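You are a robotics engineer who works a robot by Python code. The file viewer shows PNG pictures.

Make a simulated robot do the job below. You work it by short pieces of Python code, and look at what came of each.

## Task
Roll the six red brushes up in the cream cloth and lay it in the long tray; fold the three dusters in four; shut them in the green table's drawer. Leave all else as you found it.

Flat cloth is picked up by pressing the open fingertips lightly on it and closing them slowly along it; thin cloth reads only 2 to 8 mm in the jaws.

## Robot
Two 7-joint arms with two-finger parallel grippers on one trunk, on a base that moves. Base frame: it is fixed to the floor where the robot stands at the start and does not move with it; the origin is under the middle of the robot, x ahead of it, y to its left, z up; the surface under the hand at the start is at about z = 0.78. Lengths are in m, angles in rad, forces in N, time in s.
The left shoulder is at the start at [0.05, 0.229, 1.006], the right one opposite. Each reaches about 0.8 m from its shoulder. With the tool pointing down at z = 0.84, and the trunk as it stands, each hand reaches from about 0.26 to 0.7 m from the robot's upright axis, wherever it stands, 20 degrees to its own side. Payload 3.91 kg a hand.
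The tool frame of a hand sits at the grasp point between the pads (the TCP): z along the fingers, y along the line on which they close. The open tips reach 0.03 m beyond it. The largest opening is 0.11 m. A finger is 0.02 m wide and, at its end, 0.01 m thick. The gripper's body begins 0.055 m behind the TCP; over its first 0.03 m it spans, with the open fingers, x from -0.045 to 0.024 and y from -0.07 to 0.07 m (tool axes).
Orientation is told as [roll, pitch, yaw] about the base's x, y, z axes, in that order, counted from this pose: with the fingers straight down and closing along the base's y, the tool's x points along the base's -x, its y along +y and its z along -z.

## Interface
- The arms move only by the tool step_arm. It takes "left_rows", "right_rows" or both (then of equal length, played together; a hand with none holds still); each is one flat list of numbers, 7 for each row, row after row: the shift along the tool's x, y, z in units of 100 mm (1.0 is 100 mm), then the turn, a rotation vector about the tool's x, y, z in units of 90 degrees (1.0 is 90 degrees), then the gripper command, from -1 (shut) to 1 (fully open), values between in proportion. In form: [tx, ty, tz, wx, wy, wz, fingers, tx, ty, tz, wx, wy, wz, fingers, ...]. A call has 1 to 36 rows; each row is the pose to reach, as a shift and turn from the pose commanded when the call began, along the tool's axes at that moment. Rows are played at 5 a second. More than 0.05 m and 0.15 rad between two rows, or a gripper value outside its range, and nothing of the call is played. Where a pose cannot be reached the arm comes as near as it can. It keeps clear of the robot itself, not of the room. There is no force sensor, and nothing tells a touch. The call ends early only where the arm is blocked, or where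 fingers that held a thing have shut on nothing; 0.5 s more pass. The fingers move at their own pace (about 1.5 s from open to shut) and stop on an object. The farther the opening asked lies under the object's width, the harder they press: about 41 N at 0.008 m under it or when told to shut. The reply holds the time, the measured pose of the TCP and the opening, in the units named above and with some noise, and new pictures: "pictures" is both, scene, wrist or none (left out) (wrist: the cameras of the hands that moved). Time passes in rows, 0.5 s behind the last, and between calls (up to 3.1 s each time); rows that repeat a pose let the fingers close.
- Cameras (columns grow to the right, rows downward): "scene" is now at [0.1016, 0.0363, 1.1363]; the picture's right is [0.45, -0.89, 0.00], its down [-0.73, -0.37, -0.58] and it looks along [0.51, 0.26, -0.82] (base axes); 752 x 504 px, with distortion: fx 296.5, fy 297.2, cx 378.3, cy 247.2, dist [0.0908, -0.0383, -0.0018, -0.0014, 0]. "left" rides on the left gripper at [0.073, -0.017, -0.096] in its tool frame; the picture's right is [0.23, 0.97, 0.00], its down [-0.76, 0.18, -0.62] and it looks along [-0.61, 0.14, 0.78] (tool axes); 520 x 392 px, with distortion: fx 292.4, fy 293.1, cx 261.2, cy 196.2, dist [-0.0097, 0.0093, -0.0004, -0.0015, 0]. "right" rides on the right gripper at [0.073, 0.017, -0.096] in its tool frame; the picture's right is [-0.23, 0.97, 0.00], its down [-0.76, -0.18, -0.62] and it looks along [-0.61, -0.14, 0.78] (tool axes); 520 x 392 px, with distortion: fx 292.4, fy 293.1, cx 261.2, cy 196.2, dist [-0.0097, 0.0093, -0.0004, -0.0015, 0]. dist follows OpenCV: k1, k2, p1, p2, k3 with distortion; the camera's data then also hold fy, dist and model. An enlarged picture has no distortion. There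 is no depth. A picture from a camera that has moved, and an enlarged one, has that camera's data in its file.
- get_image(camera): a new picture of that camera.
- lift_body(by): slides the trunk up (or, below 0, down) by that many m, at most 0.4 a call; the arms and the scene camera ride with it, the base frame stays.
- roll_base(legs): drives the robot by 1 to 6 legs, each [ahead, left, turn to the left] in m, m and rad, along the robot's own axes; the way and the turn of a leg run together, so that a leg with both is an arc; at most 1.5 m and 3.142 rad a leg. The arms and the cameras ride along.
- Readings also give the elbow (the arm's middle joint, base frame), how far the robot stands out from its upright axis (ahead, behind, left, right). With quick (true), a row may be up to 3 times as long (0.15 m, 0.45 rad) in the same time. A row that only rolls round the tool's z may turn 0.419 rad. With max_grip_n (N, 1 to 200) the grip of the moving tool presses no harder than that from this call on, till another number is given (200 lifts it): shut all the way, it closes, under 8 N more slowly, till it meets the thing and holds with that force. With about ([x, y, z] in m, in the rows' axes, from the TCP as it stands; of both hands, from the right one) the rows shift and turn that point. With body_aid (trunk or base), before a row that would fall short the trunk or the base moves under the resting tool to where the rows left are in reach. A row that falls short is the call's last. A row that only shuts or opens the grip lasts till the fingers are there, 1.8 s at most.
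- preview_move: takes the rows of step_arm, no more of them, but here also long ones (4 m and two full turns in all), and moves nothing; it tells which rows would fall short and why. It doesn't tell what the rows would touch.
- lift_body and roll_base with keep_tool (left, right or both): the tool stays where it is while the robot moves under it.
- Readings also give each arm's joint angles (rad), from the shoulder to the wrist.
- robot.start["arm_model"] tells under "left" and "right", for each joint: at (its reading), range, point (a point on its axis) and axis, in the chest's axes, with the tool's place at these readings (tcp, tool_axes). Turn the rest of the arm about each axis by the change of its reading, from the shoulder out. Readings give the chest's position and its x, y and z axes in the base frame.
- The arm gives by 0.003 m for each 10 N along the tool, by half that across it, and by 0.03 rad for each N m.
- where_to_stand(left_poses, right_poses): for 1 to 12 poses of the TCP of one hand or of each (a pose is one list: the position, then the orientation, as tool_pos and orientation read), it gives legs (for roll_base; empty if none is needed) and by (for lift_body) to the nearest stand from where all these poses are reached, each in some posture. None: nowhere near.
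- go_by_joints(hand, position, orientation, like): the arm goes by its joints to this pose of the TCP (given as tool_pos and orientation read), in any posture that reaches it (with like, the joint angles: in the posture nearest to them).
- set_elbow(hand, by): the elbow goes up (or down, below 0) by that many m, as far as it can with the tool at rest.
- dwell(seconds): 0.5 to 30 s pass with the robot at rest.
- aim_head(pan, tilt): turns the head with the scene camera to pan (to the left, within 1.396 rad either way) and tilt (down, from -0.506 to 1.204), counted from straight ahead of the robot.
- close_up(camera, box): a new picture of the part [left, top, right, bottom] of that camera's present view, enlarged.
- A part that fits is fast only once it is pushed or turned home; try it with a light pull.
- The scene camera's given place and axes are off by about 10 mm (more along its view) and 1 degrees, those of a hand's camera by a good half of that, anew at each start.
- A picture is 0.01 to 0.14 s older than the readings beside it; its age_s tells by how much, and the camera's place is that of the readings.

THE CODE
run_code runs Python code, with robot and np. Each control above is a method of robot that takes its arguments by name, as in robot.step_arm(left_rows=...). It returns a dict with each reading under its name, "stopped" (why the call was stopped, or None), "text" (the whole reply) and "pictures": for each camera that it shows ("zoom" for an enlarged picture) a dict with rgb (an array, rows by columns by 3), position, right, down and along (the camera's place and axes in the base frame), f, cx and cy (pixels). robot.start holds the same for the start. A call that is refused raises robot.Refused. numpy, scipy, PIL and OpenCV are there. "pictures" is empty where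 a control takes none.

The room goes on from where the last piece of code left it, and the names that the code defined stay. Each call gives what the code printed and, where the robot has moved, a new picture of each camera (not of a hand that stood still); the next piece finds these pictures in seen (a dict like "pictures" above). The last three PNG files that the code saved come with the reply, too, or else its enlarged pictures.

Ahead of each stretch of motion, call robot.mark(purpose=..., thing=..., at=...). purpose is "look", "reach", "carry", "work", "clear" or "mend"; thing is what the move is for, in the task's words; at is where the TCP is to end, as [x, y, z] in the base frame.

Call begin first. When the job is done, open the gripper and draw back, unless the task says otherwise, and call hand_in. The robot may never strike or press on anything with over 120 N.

Request:
begin()

```text
The code runs in /workdir/runs/start0.
clock: 0.0
left_tool_pos: [0.4107, 0.3991, 0.8882]
left_orientation: [-0.003, 0.007, -0.003]
left_grip_width: 0.1102
left_joint angles: [1.868, 1.321, -1.689, 1.819, 1.689, -1.721, 0.499]
left_elbow: [0.142, 0.524, 1.0321]
right_tool_pos: [0.4811, -0.0368, 0.9221]
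right_orientation: [0.005, 0.0, -0.007]
right_grip_width: 0.1102
right_joint angles: [1.792, 0.304, -1.546, 1.449, -1.368, 1.682, -1.976]
right_elbow: [0.344, -0.3021, 1.0729]
trunk travel left (down, up): [-0.226, 0.277]
robot x, y, heading: [0.0015, -0.0009, 0.005]
stands out: [0.52, 0.3, 0.58, 0.36]
chest position: [-0.0001, -0.0001, 1.0066]
chest axes: [[1.0, 0.0, 0.0], [0.0, 1.0, 0.0], [0.0, 0.0, 1.0]]
head pan, tilt: [0.466, 0.958]
at 0 s; pictures: scene, right, left
```

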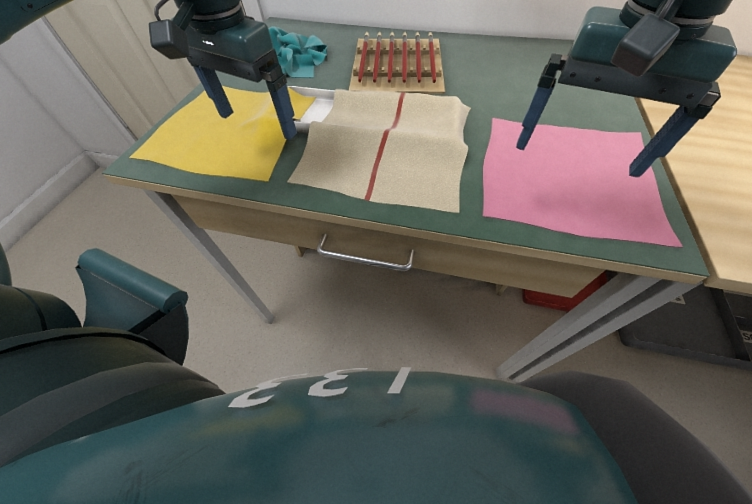

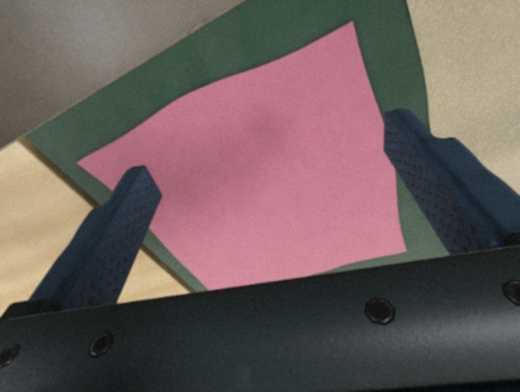

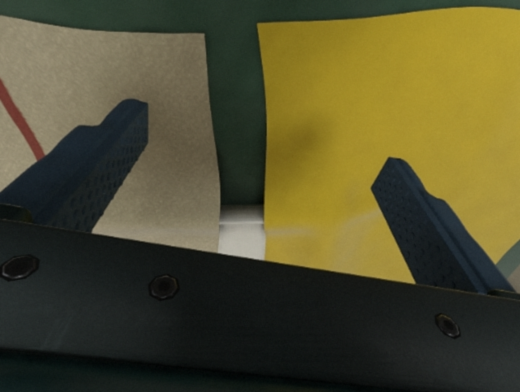

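```python
import cv2, json
from PIL import Image
print(robot.start.keys())
print(robot.start['text'])
print(json.dumps(robot.start['arm_model'],default=str))
p=robot.start['pictures']['scene']
print({k:v for k,v in p.items() if k!='rgb'})
a=robot.close_up(camera='scene',box=[230,10,490,184])
print({k:v for k,v in a['pictures']['zoom'].items() if k!='rgb'}, a['pictures']['zoom']['rgb'].shape)
b=robot.close_up(camera='scene',box=[90,40,400,250])
c=robot.close_up(camera='scene',box=[420,60,752,320])
```

```text
dict_keys(['stopped', 'text', 'clock', 'left_tool_pos', 'left_orientation', 'left_grip_width', 'left_joint angles', 'left_elbow', 'right_tool_pos', 'right_orientation', 'right_grip_width', 'right_joint angles', 'right_elbow', 'trunk travel left (down, up)', 'robot x, y, heading', 'stands out', 'chest position', 'chest axes', 'head pan, tilt', 'pictures', 'arm_model'])
clock: 0.0
left_tool_pos: [0.4107, 0.3991, 0.8882]
left_orientation: [-0.003, 0.007, -0.003]
left_grip_width: 0.1102
left_joint angles: [1.868, 1.321, -1.689, 1.819, 1.689, -1.721, 0.499]
left_elbow: [0.142, 0.524, 1.0321]
right_tool_pos: [0.4811, -0.0368, 0.9221]
right_orientation: [0.005, 0.0, -0.007]
right_grip_width: 0.1102
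right_joint angles: [1.792, 0.304, -1.546, 1.449, -1.368, 1.682, -1.976]
right_elbow: [0.344, -0.3021, 1.0729]
trunk travel left (down, up): [-0.226, 0.277]
robot x, y, heading: [0.0015, -0.0009, 0.005]
stands out: [0.52, 0.3, 0.58, 0.36]
chest position: [-0.0001, -0.0001, 1.0066]
chest axes: [[1.0, 0.0, 0.0], [0.0, 1.0, 0.0], [0.0, 0.0, 1.0]]
head pan, tilt: [0.466, 0.958]
{"left": {"at": [1.8682, 1.32104, -1.68965, 1.81793, 1.68983, -1.72159, 0.49829], "range": [[-1.15192, 2.96706], [-0.40143, 2.56563], [-2.56563, 2.56563], [0.03491, 2.51327], [-2.86234, 2.86234], [-2.00713, 2.00713], [-3.00197, 3.00197]], "point": [[0.05, 0.1646, 0.0], [0.05, 0.229, 0.0], [0.072, 0.3191, 0.0067], [0.1423, 0.5245, 0.0258], [0.2349, 0.4965, 0.042], [0.4119, 0.3996, 0.0717], [0.4116, 0.3994, 0.0167]], "axis": [[0.0, -1.0, 0.0], [-0.293, 0.0, 0.9561], [-0.2363, -0.969, -0.0724], [0.181, 0.0293, -0.983], [-0.8678, 0.475, -0.1457], [-0.4809, -0.8768, 0.006], [0.0069, 0.0031, 1.0]], "slides": [false, false, false, false, false, false, false], "tcp": [0.4106, 0.399, -0.1183], "tool_axes": [[-1.0, 0.0034, 0.0069], [0.0034, 1.0, -0.0031], [-0.0069, -0.0031, -1.0]]}, "right": {"at": [1.7928, 0.30316, -1.54549, 1.44845, -1.36799, 1.68232, -1.97554], "range": [[-1.15192, 2.96706], [-0.40143, 2.56563], [-2.56563, 2.56563], [0.03491, 2.51327], [-2.86234, 2.86234], [-2.00713, 2.00713], [-3.00197, 3.00197]], "point": [[0.05, -0.1646, 0.0], [0.05, -0.229, 0.0], [0.1366, -0.2568, 0.0196], [0.3443, -0.3025, 0.067], [0.4002, -0.2233, 0.082], [0.4812, -0.0376, 0.1055], [0.4812, -0.0373, 0.0505]], "axis": [[0.0, -1.0, 0.0], [0.2203, 0.0, -0.9754], [0.9309, -0.2986, 0.2102], [-0.2276, -0.0241, 0.9735], [0.397, 0.9105, 0.1154], [-0.9168, 0.3994, 0.0026], [-0.0008, 0.0047, -1.0]], "slides": [false, false, false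, false, false, false, false], "tcp": [0.4811, -0.0367, -0.0845], "tool_axes": [[-1.0, 0.0062, 0.0008], [0.0062, 1.0, 0.0047], [-0.0008, 0.0047, -1.0]]}}
{'position': array([0.1016, 0.0363, 1.1363]), 'right': array([ 0.4489, -0.8936,  0.    ]), 'down': array([-0.7307, -0.367 , -0.5757]), 'along': array([ 0.5144,  0.2584, -0.8177]), 'f': 296.5, 'cx': 378.3, 'cy': 247.2, 'fy': 297.2, 'dist': array([ 0.0908, -0.0383, -0.0018, -0.0014,  0.    ]), 'model': 'radial', 'age_s': 0.032}
{'position': array([0.1016, 0.0363, 1.1363]), 'right': array([ 0.4489, -0.8936,  0.    ]), 'down': array([-0.7307, -0.367 , -0.5757]), 'along': array([ 0.5144,  0.2584, -0.8177]), 'f': 875.3, 'cx': 426.9, 'cy': 676.6, 'age_s': 0.032} (503, 752, 3)
at 0 s; pictures: 002_zoom.png, 003_zoom.png, 004_zoom.png
```

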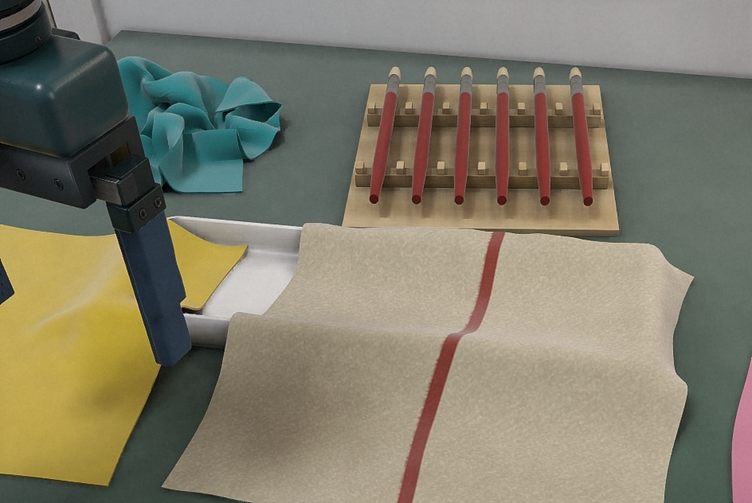

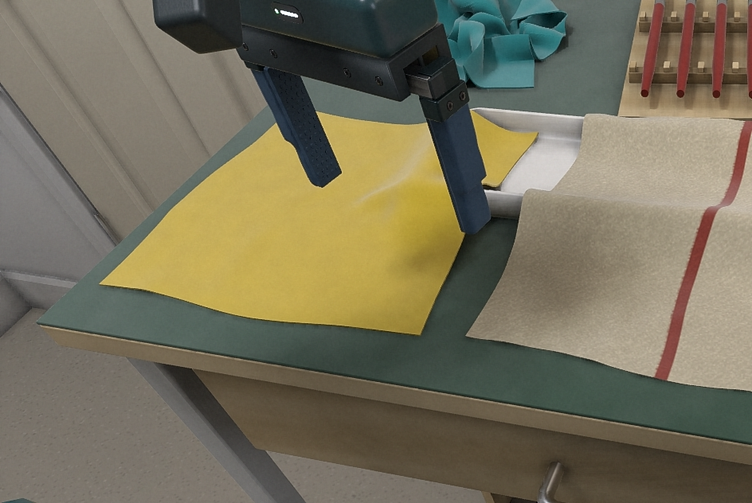

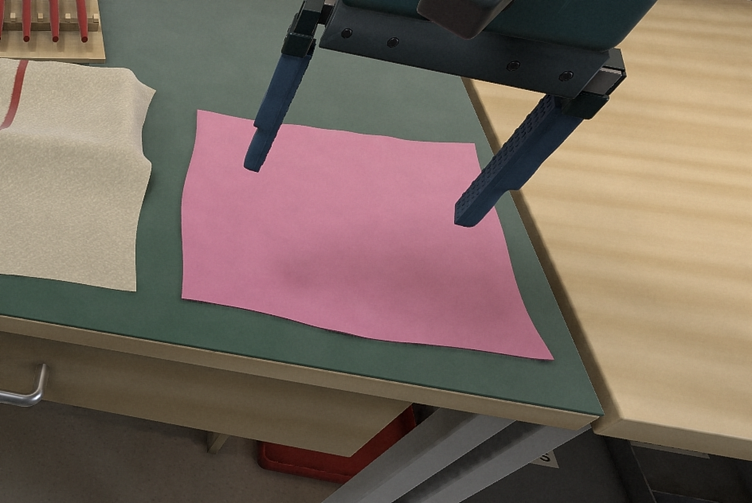

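```python
from scipy.spatial.transform import Rotation as Rot
def K_(p): return np.array([[p['f'],0,p['cx']],[0,p.get('fy',p['f']),p['cy']],[0,0,1.]])
def R_(p): return np.array([p['right'],p['down'],p['along']],float)
def D_(p): return np.array(p.get('dist',np.zeros(5)),float)
def ray(p,uv):
    x=cv2.undistortPointsIter(np.array([[uv]],float),K_(p),D_(p),None,None,(3,100,1e-9))[0,0]
    d=R_(p).T@np.array([x[0],x[1],1.]); return d/np.linalg.norm(d)
def onz(p,uv,z):
    d=ray(p,uv); o=np.array(p['position'],float); return o+d*(z-o[2])/d[2]
def proj(p,P):
    P=np.atleast_2d(np.array(P,float)); c=(P-np.array(p['position']))@R_(p).T
    x=c[:,0]/c[:,2]; y=c[:,1]/c[:,2]; k1,k2,p1,p2,k3=D_(p); r2=x*x+y*y
    s=1+k1*r2+k2*r2**2+k3*r2**3
    xd=x*s+2*p1*x*y+p2*(r2+2*x*x); yd=y*s+p1*(r2+2*y*y)+2*p2*x*y
    uv=np.stack([p['f']*xd+p['cx'],p.get('fy',p['f'])*yd+p['cy']],1)
    bad=(c[:,2]<=0.01)|((r2>2.9)&(np.any(D_(p)!=0)))
    uv[bad]=-1e4
    return uv
def tri(obs):
    A=np.zeros((3,3));b=np.zeros(3)
    for p,uv in obs:
        d=ray(p,uv);M=np.eye(3)-np.outer(d,d);A+=M;b+=M@np.array(p['position'])
    P=np.linalg.solve(A,b)
    return P,[float(np.linalg.norm(np.cross(ray(p,uv),P-p['position']))) for p,uv in obs]
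s0=robot.start['pictures']['scene']; l0=robot.start['pictures']['left']; r0=robot.start['pictures']['right']
for n,uv in dict(TL=(104,173),TR=(709,276),BL=(268,17)).items(): print(n,onz(s0,uv,0.78))
# triangulate corners
z3=b['pictures']['zoom']; z4=c['pictures']['zoom']; z2=a['pictures']['zoom']
print('yellow nr',tri([(z3,(420,335)),(l0,(258,23))]))
print('cream nl',tri([(z3,(466,336)),(l0,(205,34))]))
print('pink nl',tri([(z4,(182,298)),(r0,(353,21))]))
print('pink nr',tri([(z4,(554,360)),(r0,(77,161))]))
print('pink fl',tri([(z4,(197,110)),(r0,(406,251))]))
print('table nr',tri([(z4,(603,414)),(r0,(27,134))]))
```

```text
TL [0.25445861 0.62654839 0.78      ]
TR [ 0.47872297 -0.26051543  0.78      ]
BL [0.91377312 0.80408389 0.78      ]
yellow nr (array([0.36680761, 0.3855865 , 0.77341677]), [0.0020887119750578015, 0.0020887119750577685])
cream nl (array([0.37989769, 0.35429289, 0.77457836]), [0.0017132286326230742, 0.0017132286326229753])
pink nl (array([0.45136106, 0.03260943, 0.78415152]), [0.003910570825536906, 0.00391057082553688])
pink nr (array([ 0.50930214, -0.22465423,  0.78324243]), [0.004583170065919992, 0.004583170065919836])
pink fl (array([0.70145364, 0.08447437, 0.79036363]), [0.00119485756385727, 0.0011948575638572568])
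table nr (array([ 0.47588398, -0.25443964,  0.77960439]), [0.005068638646233843, 0.005068638646234009])
at 0 s; pictures: none, as the robot has not moved
```

```python
TH=np.radians(14.2); ZT=0.778
def axes(th): return np.array([np.cos(th),np.sin(th),0]),np.array([-np.sin(th),np.cos(th),0])
EU,EV=axes(TH)
def W(u,v,z=None): return u*EU+v*EV+np.array([0,0,ZT if z is None else z])
def T(P): P=np.array(P); return np.array([P@EU,P@EV,P[2]])
def ortho(p,u0=0.3,u1=1.15,v0=-0.45,v1=0.65,z=None,res=0.001,name='ortho.png',grid=0.05):
    z=ZT if z is None else z
    us=np.arange(u1,u0,-res); vs=np.arange(v1,v0,-res)
    U,V=np.meshgrid(us,vs,indexing='ij')
    P=U[...,None]*EU+V[...,None]*EV+np.array([0,0,z])
    uv=proj(p,P.reshape(-1,3)).reshape(len(us),len(vs),2).astype(np.float32)
    im=cv2.remap(np.ascontiguousarray(p['rgb']).astype(np.uint8),uv[...,0],uv[...,1],cv2.INTER_CUBIC)
    if grid:
        ov=im.copy()
        for u in np.arange(np.ceil(u0/grid)*grid,u1,grid):
            y=int(round((u1-u)/res)); cv2.line(ov,(0,y),(len(vs),y),(255,255,255),1)
        for v in np.arange(np.ceil(v0/grid)*grid,v1,grid):
            x=int(round((v1-v)/res)); cv2.line(ov,(x,0),(x,len(us)),(255,255,255),1)
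        im=cv2.addWeighted(im,0.75,ov,0.25,0)
        for u in np.arange(np.ceil(u0/grid)*grid,u1,grid):
            y=int(round((u1-u)/res)); cv2.putText(im,'%.2f'%u,(2,y+4),0,0.4,(0,255,255),1)
        for v in np.arange(np.ceil(v0/grid)*grid,v1,grid):
            x=int(round((v1-v)/res)); cv2.putText(im,'%.2f'%v,(x-15,12),0,0.4,(0,255,255),1)
    if name: Image.fromarray(im).save(name)
    return im
ortho(s0);
```

```text
at 0 s; pictures: ortho.png
```

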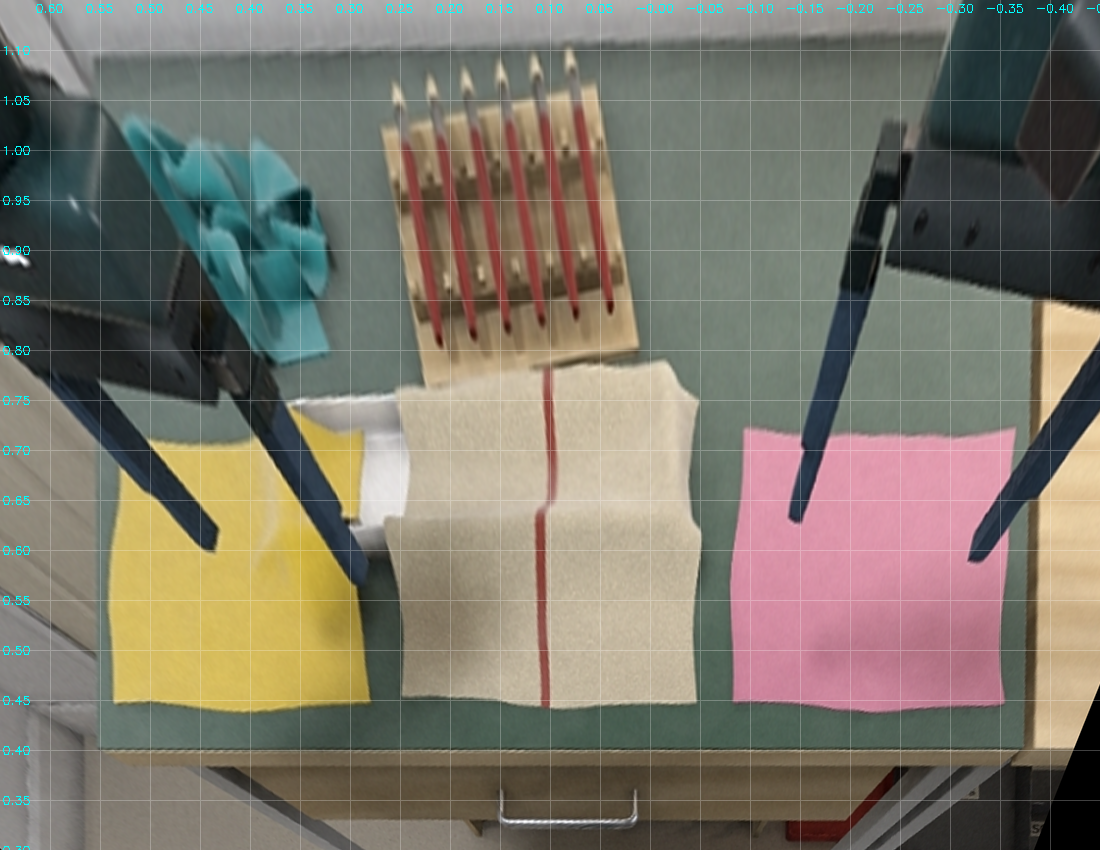

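```python
robot.mark(purpose='look',thing='long tray',at=[0.4811,-0.0368,0.9221])
r=robot.aim_head(pan=-0.75,tilt=0.6)
print(r['text'])
```

```text
clock: 1.8
left_tool_pos: [0.4107, 0.3991, 0.8882]
left_orientation: [-0.003, 0.007, -0.003]
left_grip_width: 0.1102
left_joint angles: [1.868, 1.321, -1.689, 1.819, 1.689, -1.721, 0.499]
left_elbow: [0.142, 0.524, 1.0321]
right_tool_pos: [0.4811, -0.0368, 0.9221]
right_orientation: [0.005, 0.0, -0.007]
right_grip_width: 0.1102
right_joint angles: [1.792, 0.304, -1.545, 1.449, -1.368, 1.682, -1.976]
right_elbow: [0.344, -0.3021, 1.0729]
trunk travel left (down, up): [-0.226, 0.277]
robot x, y, heading: [0.0015, -0.0009, 0.005]
stands out: [0.52, 0.3, 0.58, 0.36]
chest position: [-0.0001, -0.0001, 1.0066]
chest axes: [[1.0, 0.0, 0.0], [0.0, 1.0, 0.0], [0.0, 0.0, 1.0]]
head pan, tilt: [-0.75, 0.6]
at 2 s; pictures: scene
```

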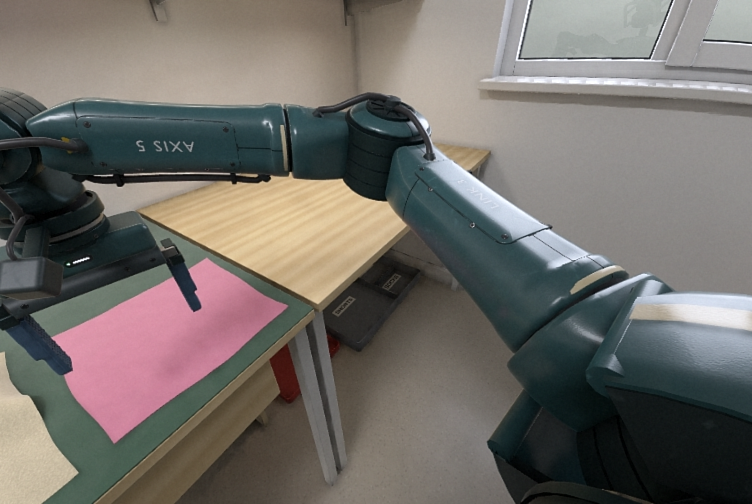

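```python
import time
s1=r['pictures']['scene']
robot.mark(purpose='look',thing='red brushes and cream cloth',at=[0.4811,-0.0368,1.02])
r=robot.aim_head(pan=0.0,tilt=0.85)
r=robot.lift_body(by=0.10)
print(r['text'])
s2=robot.get_image(camera='scene')['pictures']['scene']
print({k:v for k,v in s2.items() if k!='rgb'})
ortho(s2);
```

```text
clock: 5.0
left_tool_pos: [0.4106, 0.3993, 0.9873]
left_orientation: [-0.003, 0.007, -0.003]
left_grip_width: 0.1102
left_joint angles: [1.887, 1.319, -1.707, 1.817, 1.695, -1.721, 0.497]
left_elbow: [0.142, 0.5241, 1.1321]
right_tool_pos: [0.4813, -0.0367, 1.0213]
right_orientation: [0.005, 0.001, -0.007]
right_grip_width: 0.1102
right_joint angles: [1.798, 0.304, -1.548, 1.447, -1.363, 1.682, -1.977]
right_elbow: [0.3439, -0.3019, 1.1729]
trunk travel left (down, up): [-0.326, 0.177]
robot x, y, heading: [0.0015, -0.0009, 0.005]
stands out: [0.52, 0.3, 0.58, 0.36]
chest position: [0.0, 0.0001, 1.1047]
chest axes: [[1.0, 0.0, -0.0001], [0.0, 1.0, -0.0001], [0.0001, 0.0001, 1.0]]
head pan, tilt: [-0.002, 0.852]
{'position': array([ 1.1750e-01, -1.0000e-04,  1.2433e+00]), 'right': array([-1.2e-03, -1.0e+00,  1.0e-04]), 'down': array([-0.7523,  0.0009, -0.6588]), 'along': array([ 0.6588, -0.0009, -0.7523]), 'f': 296.5, 'cx': 378.3, 'cy': 247.2, 'fy': 297.2, 'dist': array([ 0.0908, -0.0383, -0.0018, -0.0014,  0.    ]), 'model': 'radial', 'age_s': 0.05}
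at 5 s; pictures: scene, right, left, ortho.png
```

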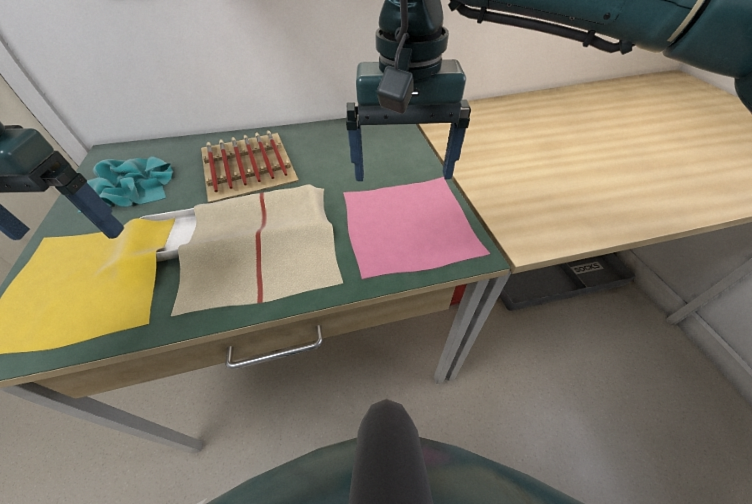

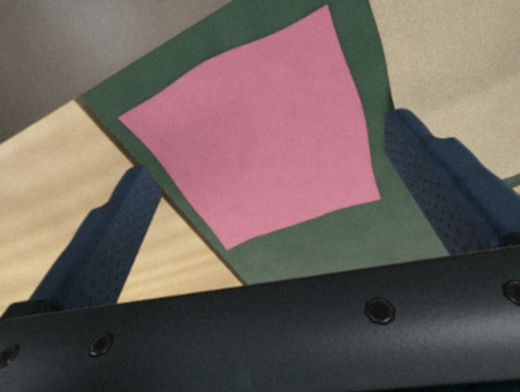

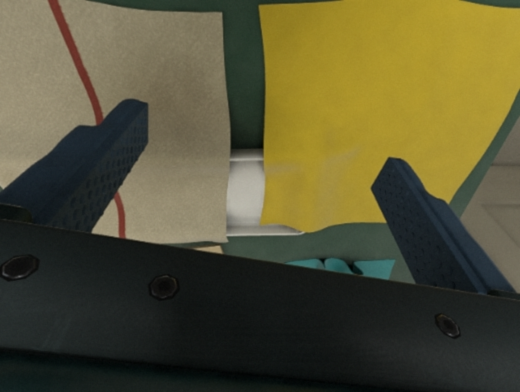

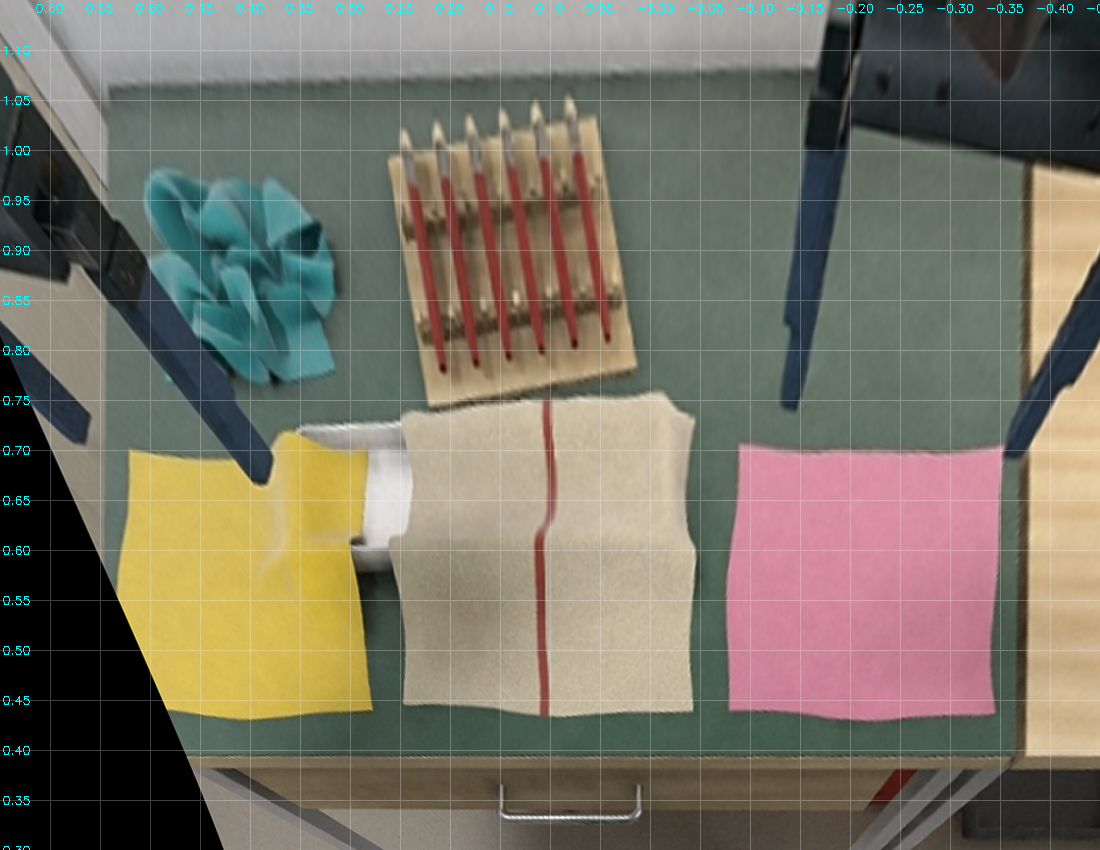

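```python
l2=seen['left']; r2=seen['right']; st2=r
def zoom(cam,box): return robot.close_up(camera=cam,box=list(box))['pictures']['zoom']
zr=zoom('scene',[185,120,311,204])
zh=zoom('scene',[210,300,345,390])
zf=zoom('scene',[330,90,510,210])
```

```text
at 5 s; pictures: 011_zoom.png, 012_zoom.png, 013_zoom.png
```

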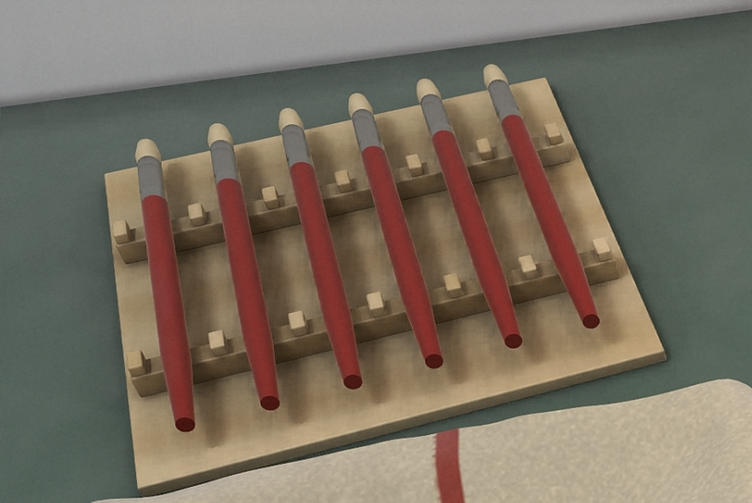

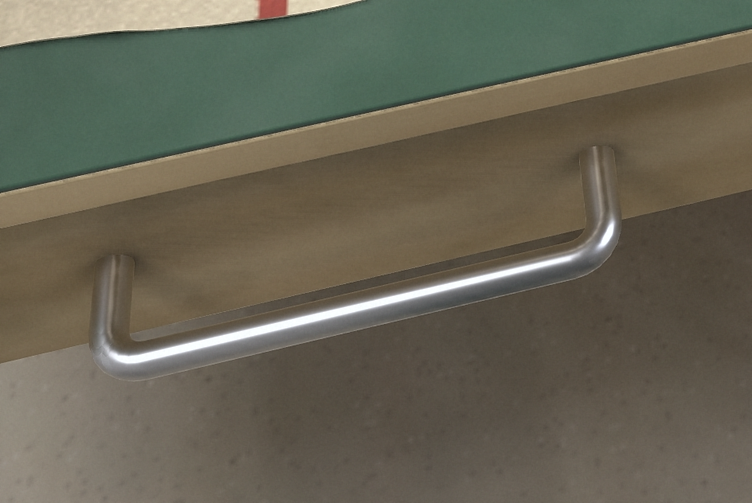

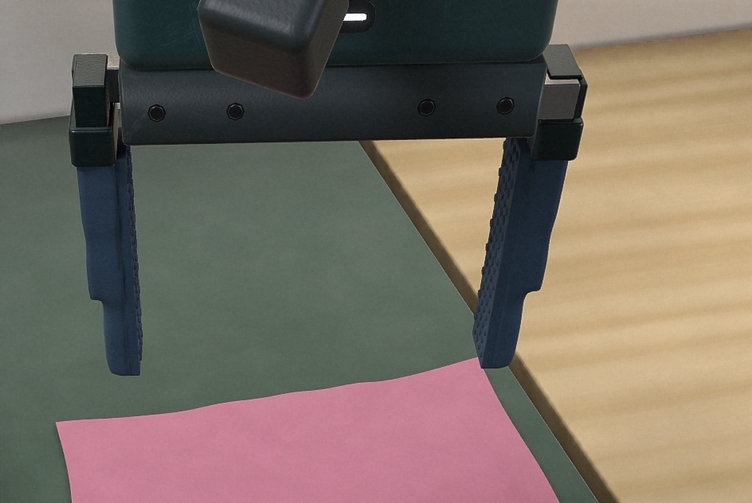

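```python
zt=zoom('scene',[70,135,196,219])
ztr=zoom('scene',[90,180,350,330])
zl=zoom('left',[160,110,400,290])
```

```text
at 5 s; pictures: 014_zoom.png, 015_zoom.png, 016_zoom.png
```

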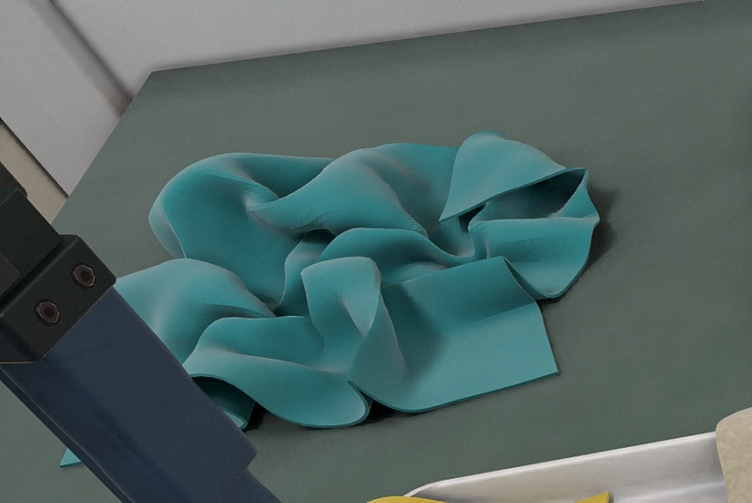

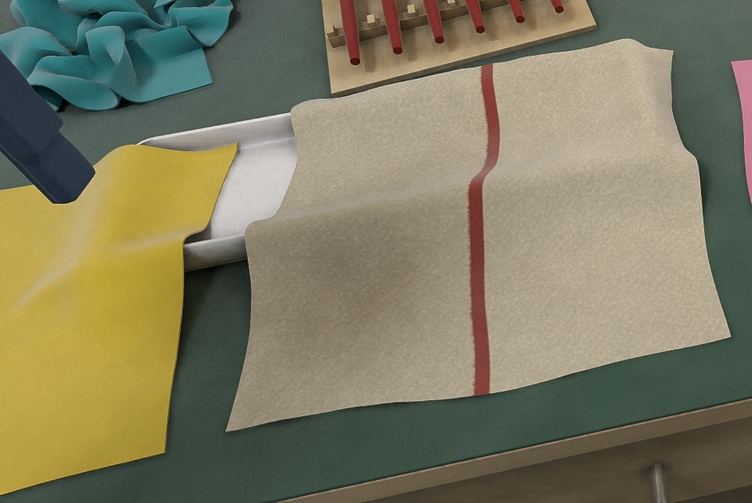

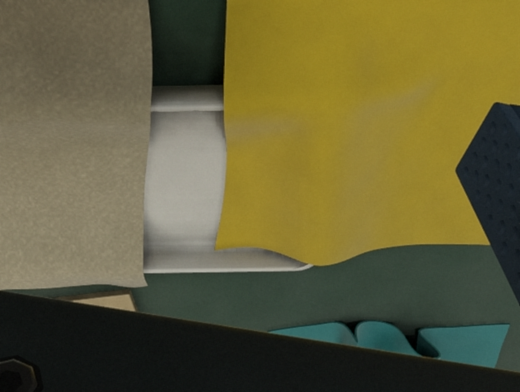

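```python
from scipy.optimize import least_squares
R0=np.diag([-1.,1,-1])
def toolR(o): return Rot.from_euler('xyz',o).as_matrix()@R0
print(toolR(robot.start['left_orientation']).T)
CAL={'scene':np.zeros(6),'left':np.zeros(6),'right':np.zeros(6)}
def corr(p,cam,x=None):
    x=CAL[cam] if x is None else x
    R=R_(p); U,_,Vt=np.linalg.svd(R); R=U@Vt
    Rn=Rot.from_rotvec(x[:3]).as_matrix()@R
    q=dict(p); q['right'],q['down'],q['along']=Rn; q['position']=np.array(p['position'])+R.T@x[3:]
    return q
OBS=[]
def ob(p,cam,sig,**kw):
    for k,v in kw.items(): OBS.append((p,cam,k,np.array(v,float),sig))
ob(z2,'scene',1.5,b1=(374,199),b2=(416,199),b3=(459,200),b4=(502,201),b5=(545,201),b6=(588,201),rnr=(619,231),rfl=(370,84),rfr=(598,85),tealnr=(243,192),yfr=(248,246),cfr=(694,278),cnl=(162,486),ynr=(108,485),Tfl=(121,30))
ob(z3,'scene',1.5,ynl=(99,284),ynr=(420,335),cnl=(466,336),Tnl=(36,323),yfr=(538,132),sn=(662,379),tealnr=(535,87))
ob(z4,'scene',1.5,pnl=(182,298),pnr=(554,360),pfl=(197,110),pfr=(475,143),cnr=(136,291),cfr=(156,90),Tnr=(603,414))
ob(zr,'scene',2.5,b1=(185,424),b2=(270,402),b3=(353,381),b4=(434,361),b5=(513,341),b6=(591,320),rnr=(664,351),rfl=(105,174),rfr=(546,78))
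ob(zf,'scene',2,pfl=(56,422),pfr=(479,357))
ob(zt,'scene',2.5,tealnr=(557,374),Tfl=(152,71),tealnl=(60,465))
ob(ztr,'scene',1.5,cnl=(226,431),cnr=(731,337),cfr=(673,50),ynr=(164,453),yfr=(239,143),sn=(482,395),pfl=(731,61))
ob(s2,'scene',1,pnl=(361,279),pnr=(490,254),Tnr=(510,267),yfl=(43,237),h1=(229,364),h2=(321,343),hb1=(231,346),hb2=(318,325))
ob(s0,'scene',1,h1=(319,251),h2=(410,268),hb1=(325,235),hb2=(412,251))
ob(l0,'left',1,ynr=(258,23),cnl=(205,34))
ob(l2,'left',1,ynr=(260,5),cnl=(222,13),yfr=(260,224),yfl=(463,223),tealnl=(395,260))
ob(r0,'right',1,pnl=(353,21),pnr=(77,161),pfl=(406,251),Tnr=(27,134))
ob(r2,'right',1,pnl=(328,5),pnr=(118,118),pfl=(380,199),pfr=(226,250),Tnr=(77,98))
ob(s1,'scene',1,pnl=(114,443),pnr=(288,306),pfr=(207,258),Tnr=(314,309),cnr=(79,472))
KN={}
def known(name,st,hand,loc,sig=0.003):
    KN[name]=(np.array(st[hand+'_tool_pos'])+toolR(st[hand+'_orientation'])@np.array(loc),sig)
known('f1',st2,'right',[0.008,0.060,0.03]); known('f2',st2,'right',[0.008,-0.060,0.03])
ob(zf,'scene',2,f1=(124,375),f2=(497,367))
known('f3',robot.start,'left',[0.0,0.060,0.03],0.004); known('f4',robot.start,'left',[0.0,-0.060,0.03],0.004)
ob(z3,'scene',3,f3=(330,181),f4=(478,228))
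FLAT={k:0.002 for k in 'cnl cnr ynr ynl yfl sn pnl pnr pfl pfr tealnr'.split()}; FLAT.update(Tnl=0,Tnr=0,Tfl=0)
def BA(verbose=True):
    names=sorted({o[2] for o in OBS}); idx={n:i for i,n in enumerate(names)}
    P0=[]
    for n in names:
        os_=[(corr(o[0],o[1]),o[3]) for o in OBS if o[2]==n]
        P0.append(KN[n][0] if n in KN else (onz(*os_[0],0.78) if n in FLAT else tri(os_)[0]))
    x0=np.concatenate([CAL['scene'],CAL['left'],CAL['right'],[0.78],np.ravel(P0)])
    cams={'scene':0,'left':6,'right':12}
    def res(x):
        P=x[19:].reshape(-1,3); out=[]; cache={}
        for p,cam,n,uv,s in OBS:
            if id(p) not in cache: cache[id(p)]=corr(p,cam,x[cams[cam]:cams[cam]+6])
            out+=list((proj(cache[id(p)],P[idx[n]])[0]-uv)/s)
        for n,h in FLAT.items():
            if n in idx: out.append((P[idx[n],2]-x[18]-h)/0.001)
        for n,(Q,s) in KN.items(): out+=list((P[idx[n]]-Q)/s)
        out+=list(x[0:3]/0.012)+list(x[3:6]/np.array([0.007,0.007,0.012]))
        for k in (6,12): out+=list(x[k:k+3]/0.008)+list(x[k+3:k+6]/0.005)
        return np.array(out)
    sol=least_squares(res,x0,loss='soft_l1',x_scale=0.01)
    x=sol.x
    for c,k in cams.items(): CAL[c]=x[k:k+6].copy()
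    PT={n:x[19+3*i:22+3*i] for n,i in idx.items()}
    if verbose:
        print('cost',sol.cost,len(sol.fun),'table z',x[18]); print({c:np.round(v,4) for c,v in CAL.items()})
        rr=res(x)
        for i,o in enumerate(OBS):
            if np.abs(rr[2*i:2*i+2]).max()>2: print('res',o[1],o[2],rr[2*i:2*i+2].round(1))
    return PT,x[18]
np.set_printoptions(precision=4,suppress=True,linewidth=160)
PT,zt_=BA()
for n,P in PT.items(): print(n,T(P))
d=PT['Tnl']-PT['Tnr']; print(np.degrees(np.arctan2(-d[0],d[1])))
```

```text
[[-0.999971    0.00299992  0.00699994]
 [ 0.00297898  0.99999106 -0.00299992]
 [-0.00700888 -0.00297898 -0.999971  ]]
cost 36.571111898001305 218 table z 0.7799589839449611
{'scene': array([ 0.0038,  0.0084, -0.0185, -0.0005, -0.0107,  0.008 ]), 'left': array([-0.0001,  0.0202, -0.0109, -0.0005,  0.0036,  0.0157]), 'right': array([-0.0004,  0.0007,  0.0006,  0.0013,  0.0002,  0.0024])}
res scene yfl [-8.8  4.9]
res left tealnl [ 0.3 -2. ]
res right Tnr [ 3.6 -2.6]
Tfl [1.1035 0.5519 0.78  ]
Tnl [0.4194 0.5637 0.78  ]
Tnr [ 0.4012 -0.3559  0.7795]
b1 [0.7703 0.1974 0.8014]
b2 [0.7754 0.1658 0.8015]
b3 [0.7818 0.1342 0.8004]
b4 [0.7869 0.1024 0.8   ]
b5 [0.7896 0.0704 0.8014]
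b6 [0.7969 0.0388 0.8005]
cfr [ 0.7413 -0.0454  0.7811]
cnl [0.4631 0.2509 0.7821]
cnr [ 0.4499 -0.0403  0.7819]
f1 [ 0.4656 -0.089   0.9913]
f2 [ 0.4354 -0.2086  0.9912]
f3 [0.5112 0.3442 0.8587]
f4 [0.4811 0.2282 0.8587]
h1 [0.4043 0.1957 0.6737]
h2 [0.3819 0.022  0.7053]
hb1 [0.4303 0.1885 0.6911]
hb2 [0.4275 0.0242 0.69  ]
pfl [ 0.7131 -0.0883  0.7818]
pfr [ 0.7024 -0.3479  0.782 ]
pnl [ 0.4498 -0.0753  0.782 ]
pnr [ 0.4405 -0.3357  0.7822]
rfl [1.0035 0.2591 0.7861]
rfr [1.0362 0.0517 0.7856]
rnr [0.792  0.0127 0.7829]
sn [0.4487 0.108  0.782 ]
tealnl [0.7395 0.4472 0.8212]
tealnr [0.8003 0.3158 0.782 ]
yfl [0.7189 0.5448 0.7819]
yfr [0.6941 0.2717 0.7997]
ynl [0.4643 0.5437 0.782 ]
ynr [0.4586 0.2827 0.782 ]
13.062600157425189
at 5 s; pictures: none, as the robot has not moved
```

```python
OBS=[o for o in OBS if not ((o[2]=='yfl' and o[1]=='left') or o[2] in('h1','h2','tealnl') or (o[2]=='Tnr' and o[1]=='right'))]
PT,zt_=BA()
d=PT['Tnl']-PT['Tnr']; TH=np.arctan2(-d[0],d[1]); print(np.degrees(TH)); EU,EV=axes(TH); ZT=zt_
for n,P in PT.items(): print(n,T(P))
def C(p,cam='scene'): return corr(p,cam)
print('handle',T(tri([(C(zh),(360,312)),(C(s0),(365,262))])[0]), T(onz(C(zh),(360,312),0.69)))
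ortho(C(s2),u0=0.35,v1=0.6,v0=-0.4);
AM=robot.start['arm_model']
def fk(hand,q,full=False):
    m=AM[hand]; R=np.eye(3); t=np.zeros(3); pts=[];axs=[]
    for a,p,q0,qi in zip(m['axis'],m['point'],m['at'],q):
        a=np.array(a);a=a/np.linalg.norm(a);p=np.array(p)
        pts.append(R@p+t); axs.append(R@a)
        Rj=Rot.from_rotvec(a*(qi-q0)).as_matrix()
        t=R@(p-Rj@p)+t; R=R@Rj
    P=R@np.array(m['tcp'])+t; Rt=R@np.array(m['tool_axes']).T
    return (P,Rt,np.array(pts),np.array(axs)) if full else (P,Rt)
def ik(hand,P,R,q0,it=80):
    q=np.array(q0,float); lim=np.array(AM[hand]['range'])
    for i in range(it):
        p,r_,pts,axs=fk(hand,q,True)
        e=np.concatenate([P-p,0.3*Rot.from_matrix(R@r_.T).as_rotvec()])
        if np.linalg.norm(e)<2e-4: break
        J=np.vstack([np.cross(axs,p-pts).T,0.3*axs.T])
        free=np.ones(7,bool)
        for _ in range(3):
            Jf=J*free; dq=Jf.T@np.linalg.solve(Jf@Jf.T+1e-4*np.eye(6),e)
            hit=((q<=lim[:,0]+0.021)&(dq<0))|((q>=lim[:,1]-0.021)&(dq>0))
            if not hit.any(): break
            free&=~hit
        q=np.clip(q+dq*min(1,0.25/max(1e-9,np.abs(dq).max())),lim[:,0]+0.02,lim[:,1]-0.02)
    return q,np.linalg.norm(e)
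print(fk('left',st2['left_joint angles'])[0]+st2['chest position'],st2['left_tool_pos'])
```

```text
cost 10.804896864230045 200 table z 0.7816444701984662
{'scene': array([ 0.0037,  0.0061, -0.0195, -0.0011, -0.0105,  0.0077]), 'left': array([ 0.0024,  0.0012,  0.002 , -0.0038,  0.0065,  0.007 ]), 'right': array([ 0.0004,  0.0029,  0.0007,  0.0009, -0.0005,  0.0013])}
12.961196832670677
Tfl [1.0874 0.5706 0.7816]
Tnl [0.4063 0.5688 0.7816]
Tnr [ 0.4063 -0.3461  0.7816]
b1 [0.7645 0.2122 0.8023]
b2 [0.7702 0.1807 0.8024]
b3 [0.7771 0.1494 0.8014]
b4 [0.7827 0.1178 0.8011]
b5 [0.786  0.0859 0.8025]
b6 [0.7938 0.0545 0.8017]
cfr [ 0.74   -0.0306  0.7825]
cnl [0.4566 0.2588 0.7839]
cnr [ 0.4492 -0.0312  0.7836]
f1 [ 0.4673 -0.0794  0.9912]
f2 [ 0.4395 -0.1997  0.9912]
f3 [0.504  0.3547 0.8585]
f4 [0.4762 0.2381 0.8586]
hb1 [0.4262 0.197  0.6912]
hb2 [0.4263 0.0328 0.6907]
pfl [ 0.7122 -0.0738  0.7835]
pfr [ 0.7071 -0.3329  0.7837]
pnl [ 0.4498 -0.0661  0.7836]
pnr [ 0.4459 -0.3259  0.7838]
rfl [0.9949 0.2779 0.7874]
rfr [1.0311 0.0718 0.7873]
rnr [0.7894 0.0284 0.7842]
sn [0.4449 0.1166 0.7837]
tealnr [0.7907 0.3301 0.7837]
yfl [0.716  0.5446 0.7836]
yfr [0.6999 0.2909 0.7927]
ynl [0.4512 0.5498 0.7836]
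ynr [0.4509 0.2909 0.7835]
handle [0.3741 0.108  0.7116] [0.3857 0.1164 0.69  ]
[0.4107 0.3987 0.988 ] [0.4106, 0.3993, 0.9873]
at 5 s; pictures: ortho.png
```

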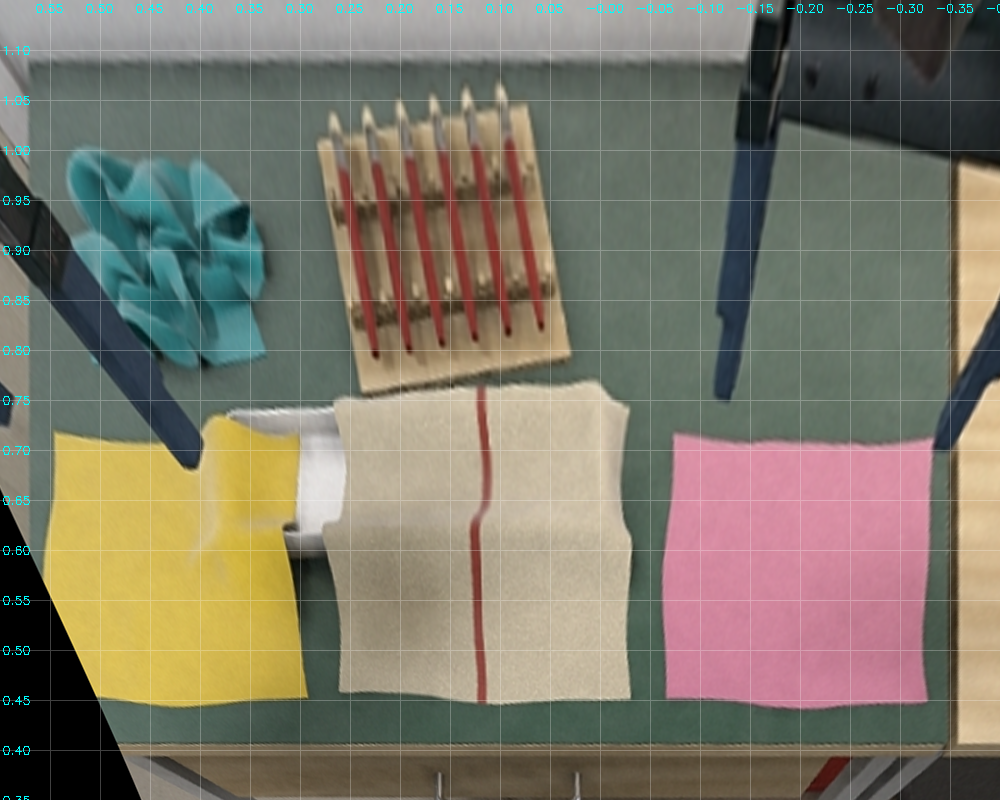

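```python
tips2=[(395,67),(431,68),(467,68),(503,68),(539,68),(576,68)]
tipsr=[(146,140),(218,125),(288,110),(358,95),(426,81),(492,66)]
fer2=[(390,93),(428,93),(465,93),(502,94),(540,94),(578,94)]
ferr=[(154,197),(229,180),(302,164),(373,148),(442,132),(511,117)]
for i in range(6):
    print(i+1,T(PT['b%d'%(i+1)]),T(tri([(C(z2),fer2[i]),(C(zr),ferr[i])])[0]),T(tri([(C(z2),tips2[i]),(C(zr),tipsr[i])])[0]), T(onz(C(zr),tipsr[i],0.806)))
print('pegs',T(tri([(C(z2),(483,165)),(C(zr),(375,298))])[0]),T(tri([(C(z2),(483,105)),(C(zr),(344,174))])[0]))
def line_v(obs):
    # lines along v: intersect in the u-z plane
    A=[];b=[]
    for p,uv in obs:
        d=T(ray(p,uv));o=T(p['position']);A.append([d[2],-d[0]]);b.append(d[2]*o[0]-d[0]*o[2])
    return np.linalg.lstsq(np.array(A),np.array(b),rcond=None)[0]
print('near rim',line_v([(C(zl,'left'),(188,108)),(C(ztr),(215,241)),(C(z2),(210,319))]))
print('far rim',line_v([(C(zl,'left'),(188,270)),(C(ztr),(235,123)),(C(z2),(260,223))]))
print('near foot',T(onz(C(zl,'left'),(188,86),ZT)),T(onz(C(ztr),(215,267),ZT)))
print('left end',T(onz(C(ztr),(140,143),0.803)),'right end',T(onz(C(ztr),(632,40),0.806)),T(onz(C(ztr),(672,150),0.806)))
import shutil,importlib.util,os
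print(shutil.which('gcc'),shutil.which('cc'),importlib.util.find_spec('numba'),os.cpu_count())
```

```text
1 [0.7645 0.2122 0.8023] [0.9343 0.2421 0.8057] [0.9857 0.2508 0.8062] [0.9856 0.2503 0.806 ]
2 [0.7702 0.1807 0.8024] [0.9385 0.2097 0.8065] [0.9935 0.2198 0.8047] [0.9907 0.2186 0.806 ]
3 [0.7771 0.1494 0.8014] [0.9428 0.178  0.8071] [0.9969 0.1877 0.8057] [0.9961 0.1873 0.806 ]
4 [0.7827 0.1178 0.8011] [0.953  0.1477 0.8046] [1.0026 0.156  0.8057] [1.0017 0.1554 0.806 ]
5 [0.786  0.0859 0.8025] [0.9566 0.1159 0.8057] [1.0055 0.1241 0.8067] [1.0066 0.1238 0.806 ]
6 [0.7938 0.0545 0.8017] [0.959  0.0839 0.8072] [1.0099 0.0923 0.8075] [1.0128 0.0926 0.806 ]
pegs [0.8325 0.1421 0.8022] [0.9458 0.1627 0.7978]
near rim [0.5922 0.8031]
far rim [0.705  0.8076]
near foot [0.5915 0.276  0.7816] [0.5901 0.2915 0.7816]
left end [0.7052 0.3529 0.803 ] right end [ 0.73   -0.0004  0.806 ] [ 0.598  -0.0161  0.806 ]
None None None 2
at 5 s; pictures: none, as the robot has not moved
```

```python
def Rz(a): return Rot.from_euler('z',a,degrees=True).as_matrix()
def Ry(a): return Rot.from_euler('y',a,degrees=True).as_matrix()
def Rx(a): return Rot.from_euler('x',a,degrees=True).as_matrix()
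# orientation in table axes: yaw about z; lean_u>0: fingers point to +u ; lean_v>0: fingers point to +v
def OT(yaw=0,lu=0,lv=0): return Rx(lv)@Ry(-lu)@Rz(yaw)@R0
def OB(yaw,tilt): return Rz(yaw)@Ry(-tilt)@R0   # tilt in own plane: fingers point away from camera side
print(OT(0,30)[:,2],OT(0,0,30)[:,2])
BR=[]
for i in range(6):
    e=np.array([0.7645,0.2122])+i*np.array([0.0056,-0.03155]); BR.append(e)
BD=np.array([np.cos(np.radians(9.9)),np.sin(np.radians(9.9))])
def chk(hand,poses,bu,bv,cz,q0=None,n=8):
    q=np.array(st2[hand+'_joint angles']) if q0 is None else q0
    p,R=fk(hand,q); out=[]
    for P,Rn in poses:
        Pc=np.array(P)-[bu,bv,cz]; rv=Rot.from_matrix(Rn@R.T).as_rotvec()
        for s in np.linspace(0,1,n+1)[1:]:
            q,e=ik(hand,p+(Pc-p)*s,Rot.from_rotvec(rv*s).as_matrix()@R,q)
        p,R=Pc,Rn; out.append((round(e,4),q.round(2)))
    return out
for bu in (0.15,0.18):
  for tilt in (20,30):
    print(bu,tilt)
    for hand,i in (('left',0),('left',2),('right',3),('right',5)):
        g=BR[i]+BD*0.095; R=OB(9.9,tilt); P=np.array([*g,0.805])-R[:,2]*0.024
        y=-90 if hand=='left' else 90; R2=OB(y,tilt); P2=np.array([0.53,0.114,0.80])-R2[:,2]*0.024
        o=chk(hand,[(P+[0,0,0.05],R),(P,R),(P2,R2)],bu,0.115,1.105); print(' ',hand,i,o[0][0],o[1],o[2])
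print(robot.preview_move(left_rows=[0,0,0,0,0,0,1])['text'])
```

```text
[ 0.5    0.    -0.866] [ 0.     0.5   -0.866]
0.15 20
  left 0 0.0002 (np.float64(0.0), array([ 1.43, -0.05, -1.74,  0.34,  1.47, -1.1 ,  0.63])) (np.float64(0.0), array([ 1.52,  0.49, -1.85,  1.93,  1.45, -0.95, -0.12]))
  left 2 0.0182 (np.float64(0.0251), array([ 1.45, -0.16, -1.91,  0.3 ,  1.63, -1.08,  0.71])) (np.float64(0.0), array([ 1.64,  0.45, -1.99,  1.93,  1.52, -0.84, -0.1 ]))
  right 3 0.0404 (np.float64(0.0479), array([ 1.39, -0.34, -1.75,  0.05, -1.53,  1.05, -2.89])) (np.float64(0.0472), array([ 1.89,  0.35, -2.28,  2.01, -1.71,  0.57, -2.98]))
  right 5 0.0314 (np.float64(0.0387), array([ 1.4 , -0.24, -1.73,  0.05, -1.5 ,  1.05, -2.98])) (np.float64(0.0568), array([ 2.15,  0.11, -2.55,  1.99, -1.49,  0.22, -2.98]))
0.15 30
  left 0 0.0 (np.float64(0.0001), array([ 1.46,  0.14, -1.81,  0.77,  1.22, -0.98,  1.  ])) (np.float64(0.0), array([ 1.54,  0.57, -1.94,  1.96,  1.5 , -0.71, -0.21]))
  left 2 0.0 (np.float64(0.0), array([ 1.41, -0.17, -1.78,  0.33,  1.29, -0.97,  0.84])) (np.float64(0.0), array([ 1.55,  0.57, -1.95,  1.96,  1.51, -0.7 , -0.21]))
  right 3 0.0074 (np.float64(0.0179), array([ 1.37, -0.35, -1.87,  0.05, -1.5 ,  0.87, -2.84])) (np.float64(0.0175), array([ 2.02,  0.21, -2.55,  2.02, -1.65,  0.1 , -2.98]))
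  right 5 0.0001 (np.float64(0.0035), array([ 1.38, -0.18, -1.62,  0.18, -1.72,  0.87, -2.88])) (np.float64(0.0175), array([ 2.02,  0.21, -2.55,  2.02, -1.65,  0.1 , -2.98]))
0.18 20
  left 0 0.0002 (np.float64(0.0001), array([ 1.48,  0.15, -1.79,  0.78,  1.39, -1.11,  0.9 ])) (np.float64(0.0), array([ 1.54,  0.49, -1.9 ,  2.04,  1.39, -0.93,  0.01]))
  left 2 0.0002 (np.float64(0.0002), array([ 1.44, -0.14, -1.76,  0.38,  1.44, -1.12,  0.77])) (np.float64(0.0), array([ 1.55,  0.49, -1.91,  2.04,  1.39, -0.92,  0.01]))
  right 3 0.012 (np.float64(0.0187), array([ 1.4 , -0.36, -1.76,  0.05, -1.54,  1.06, -2.87])) (np.float64(0.016), array([ 2.08,  0.13, -2.5 ,  2.06, -1.51,  0.28, -2.98]))
  right 5 0.0002 (np.float64(0.013), array([ 1.41, -0.16, -1.65,  0.25, -1.66,  1.06, -2.87])) (np.float64(0.016), array([ 2.08,  0.13, -2.5 ,  2.06, -1.51,  0.28, -2.98]))
0.18 30
  left 0 0.0001 (np.float64(0.0001), array([ 1.48,  0.24, -1.83,  1.02,  1.15, -1.02,  1.16])) (np.float64(0.0), array([ 1.6 ,  0.57, -2.02,  2.07,  1.4 , -0.65, -0.05]))
  left 2 0.0 (np.float64(0.0001), array([ 1.46,  0.02, -1.82,  0.77,  1.19, -1.03,  1.12])) (np.float64(0.0), array([ 1.61,  0.56, -2.04,  2.07,  1.4 , -0.64, -0.05]))
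  right 3 0.0001 (np.float64(0.0001), array([ 1.41, -0.12, -1.73,  0.56, -1.85,  0.92, -2.48])) (np.float64(0.0025), array([ 2.04,  0.22, -2.55,  2.08, -1.64,  0.1 , -2.98]))
  right 5 0.0001 (np.float64(0.0001), array([ 1.42,  0.05, -1.72,  0.7 , -1.86,  0.9 , -2.52])) (np.float64(0.0025), array([ 2.04,  0.22, -2.55,  2.08, -1.64,  0.1 , -2.98]))
every row is in reach
at 5 s; pictures: scene
```

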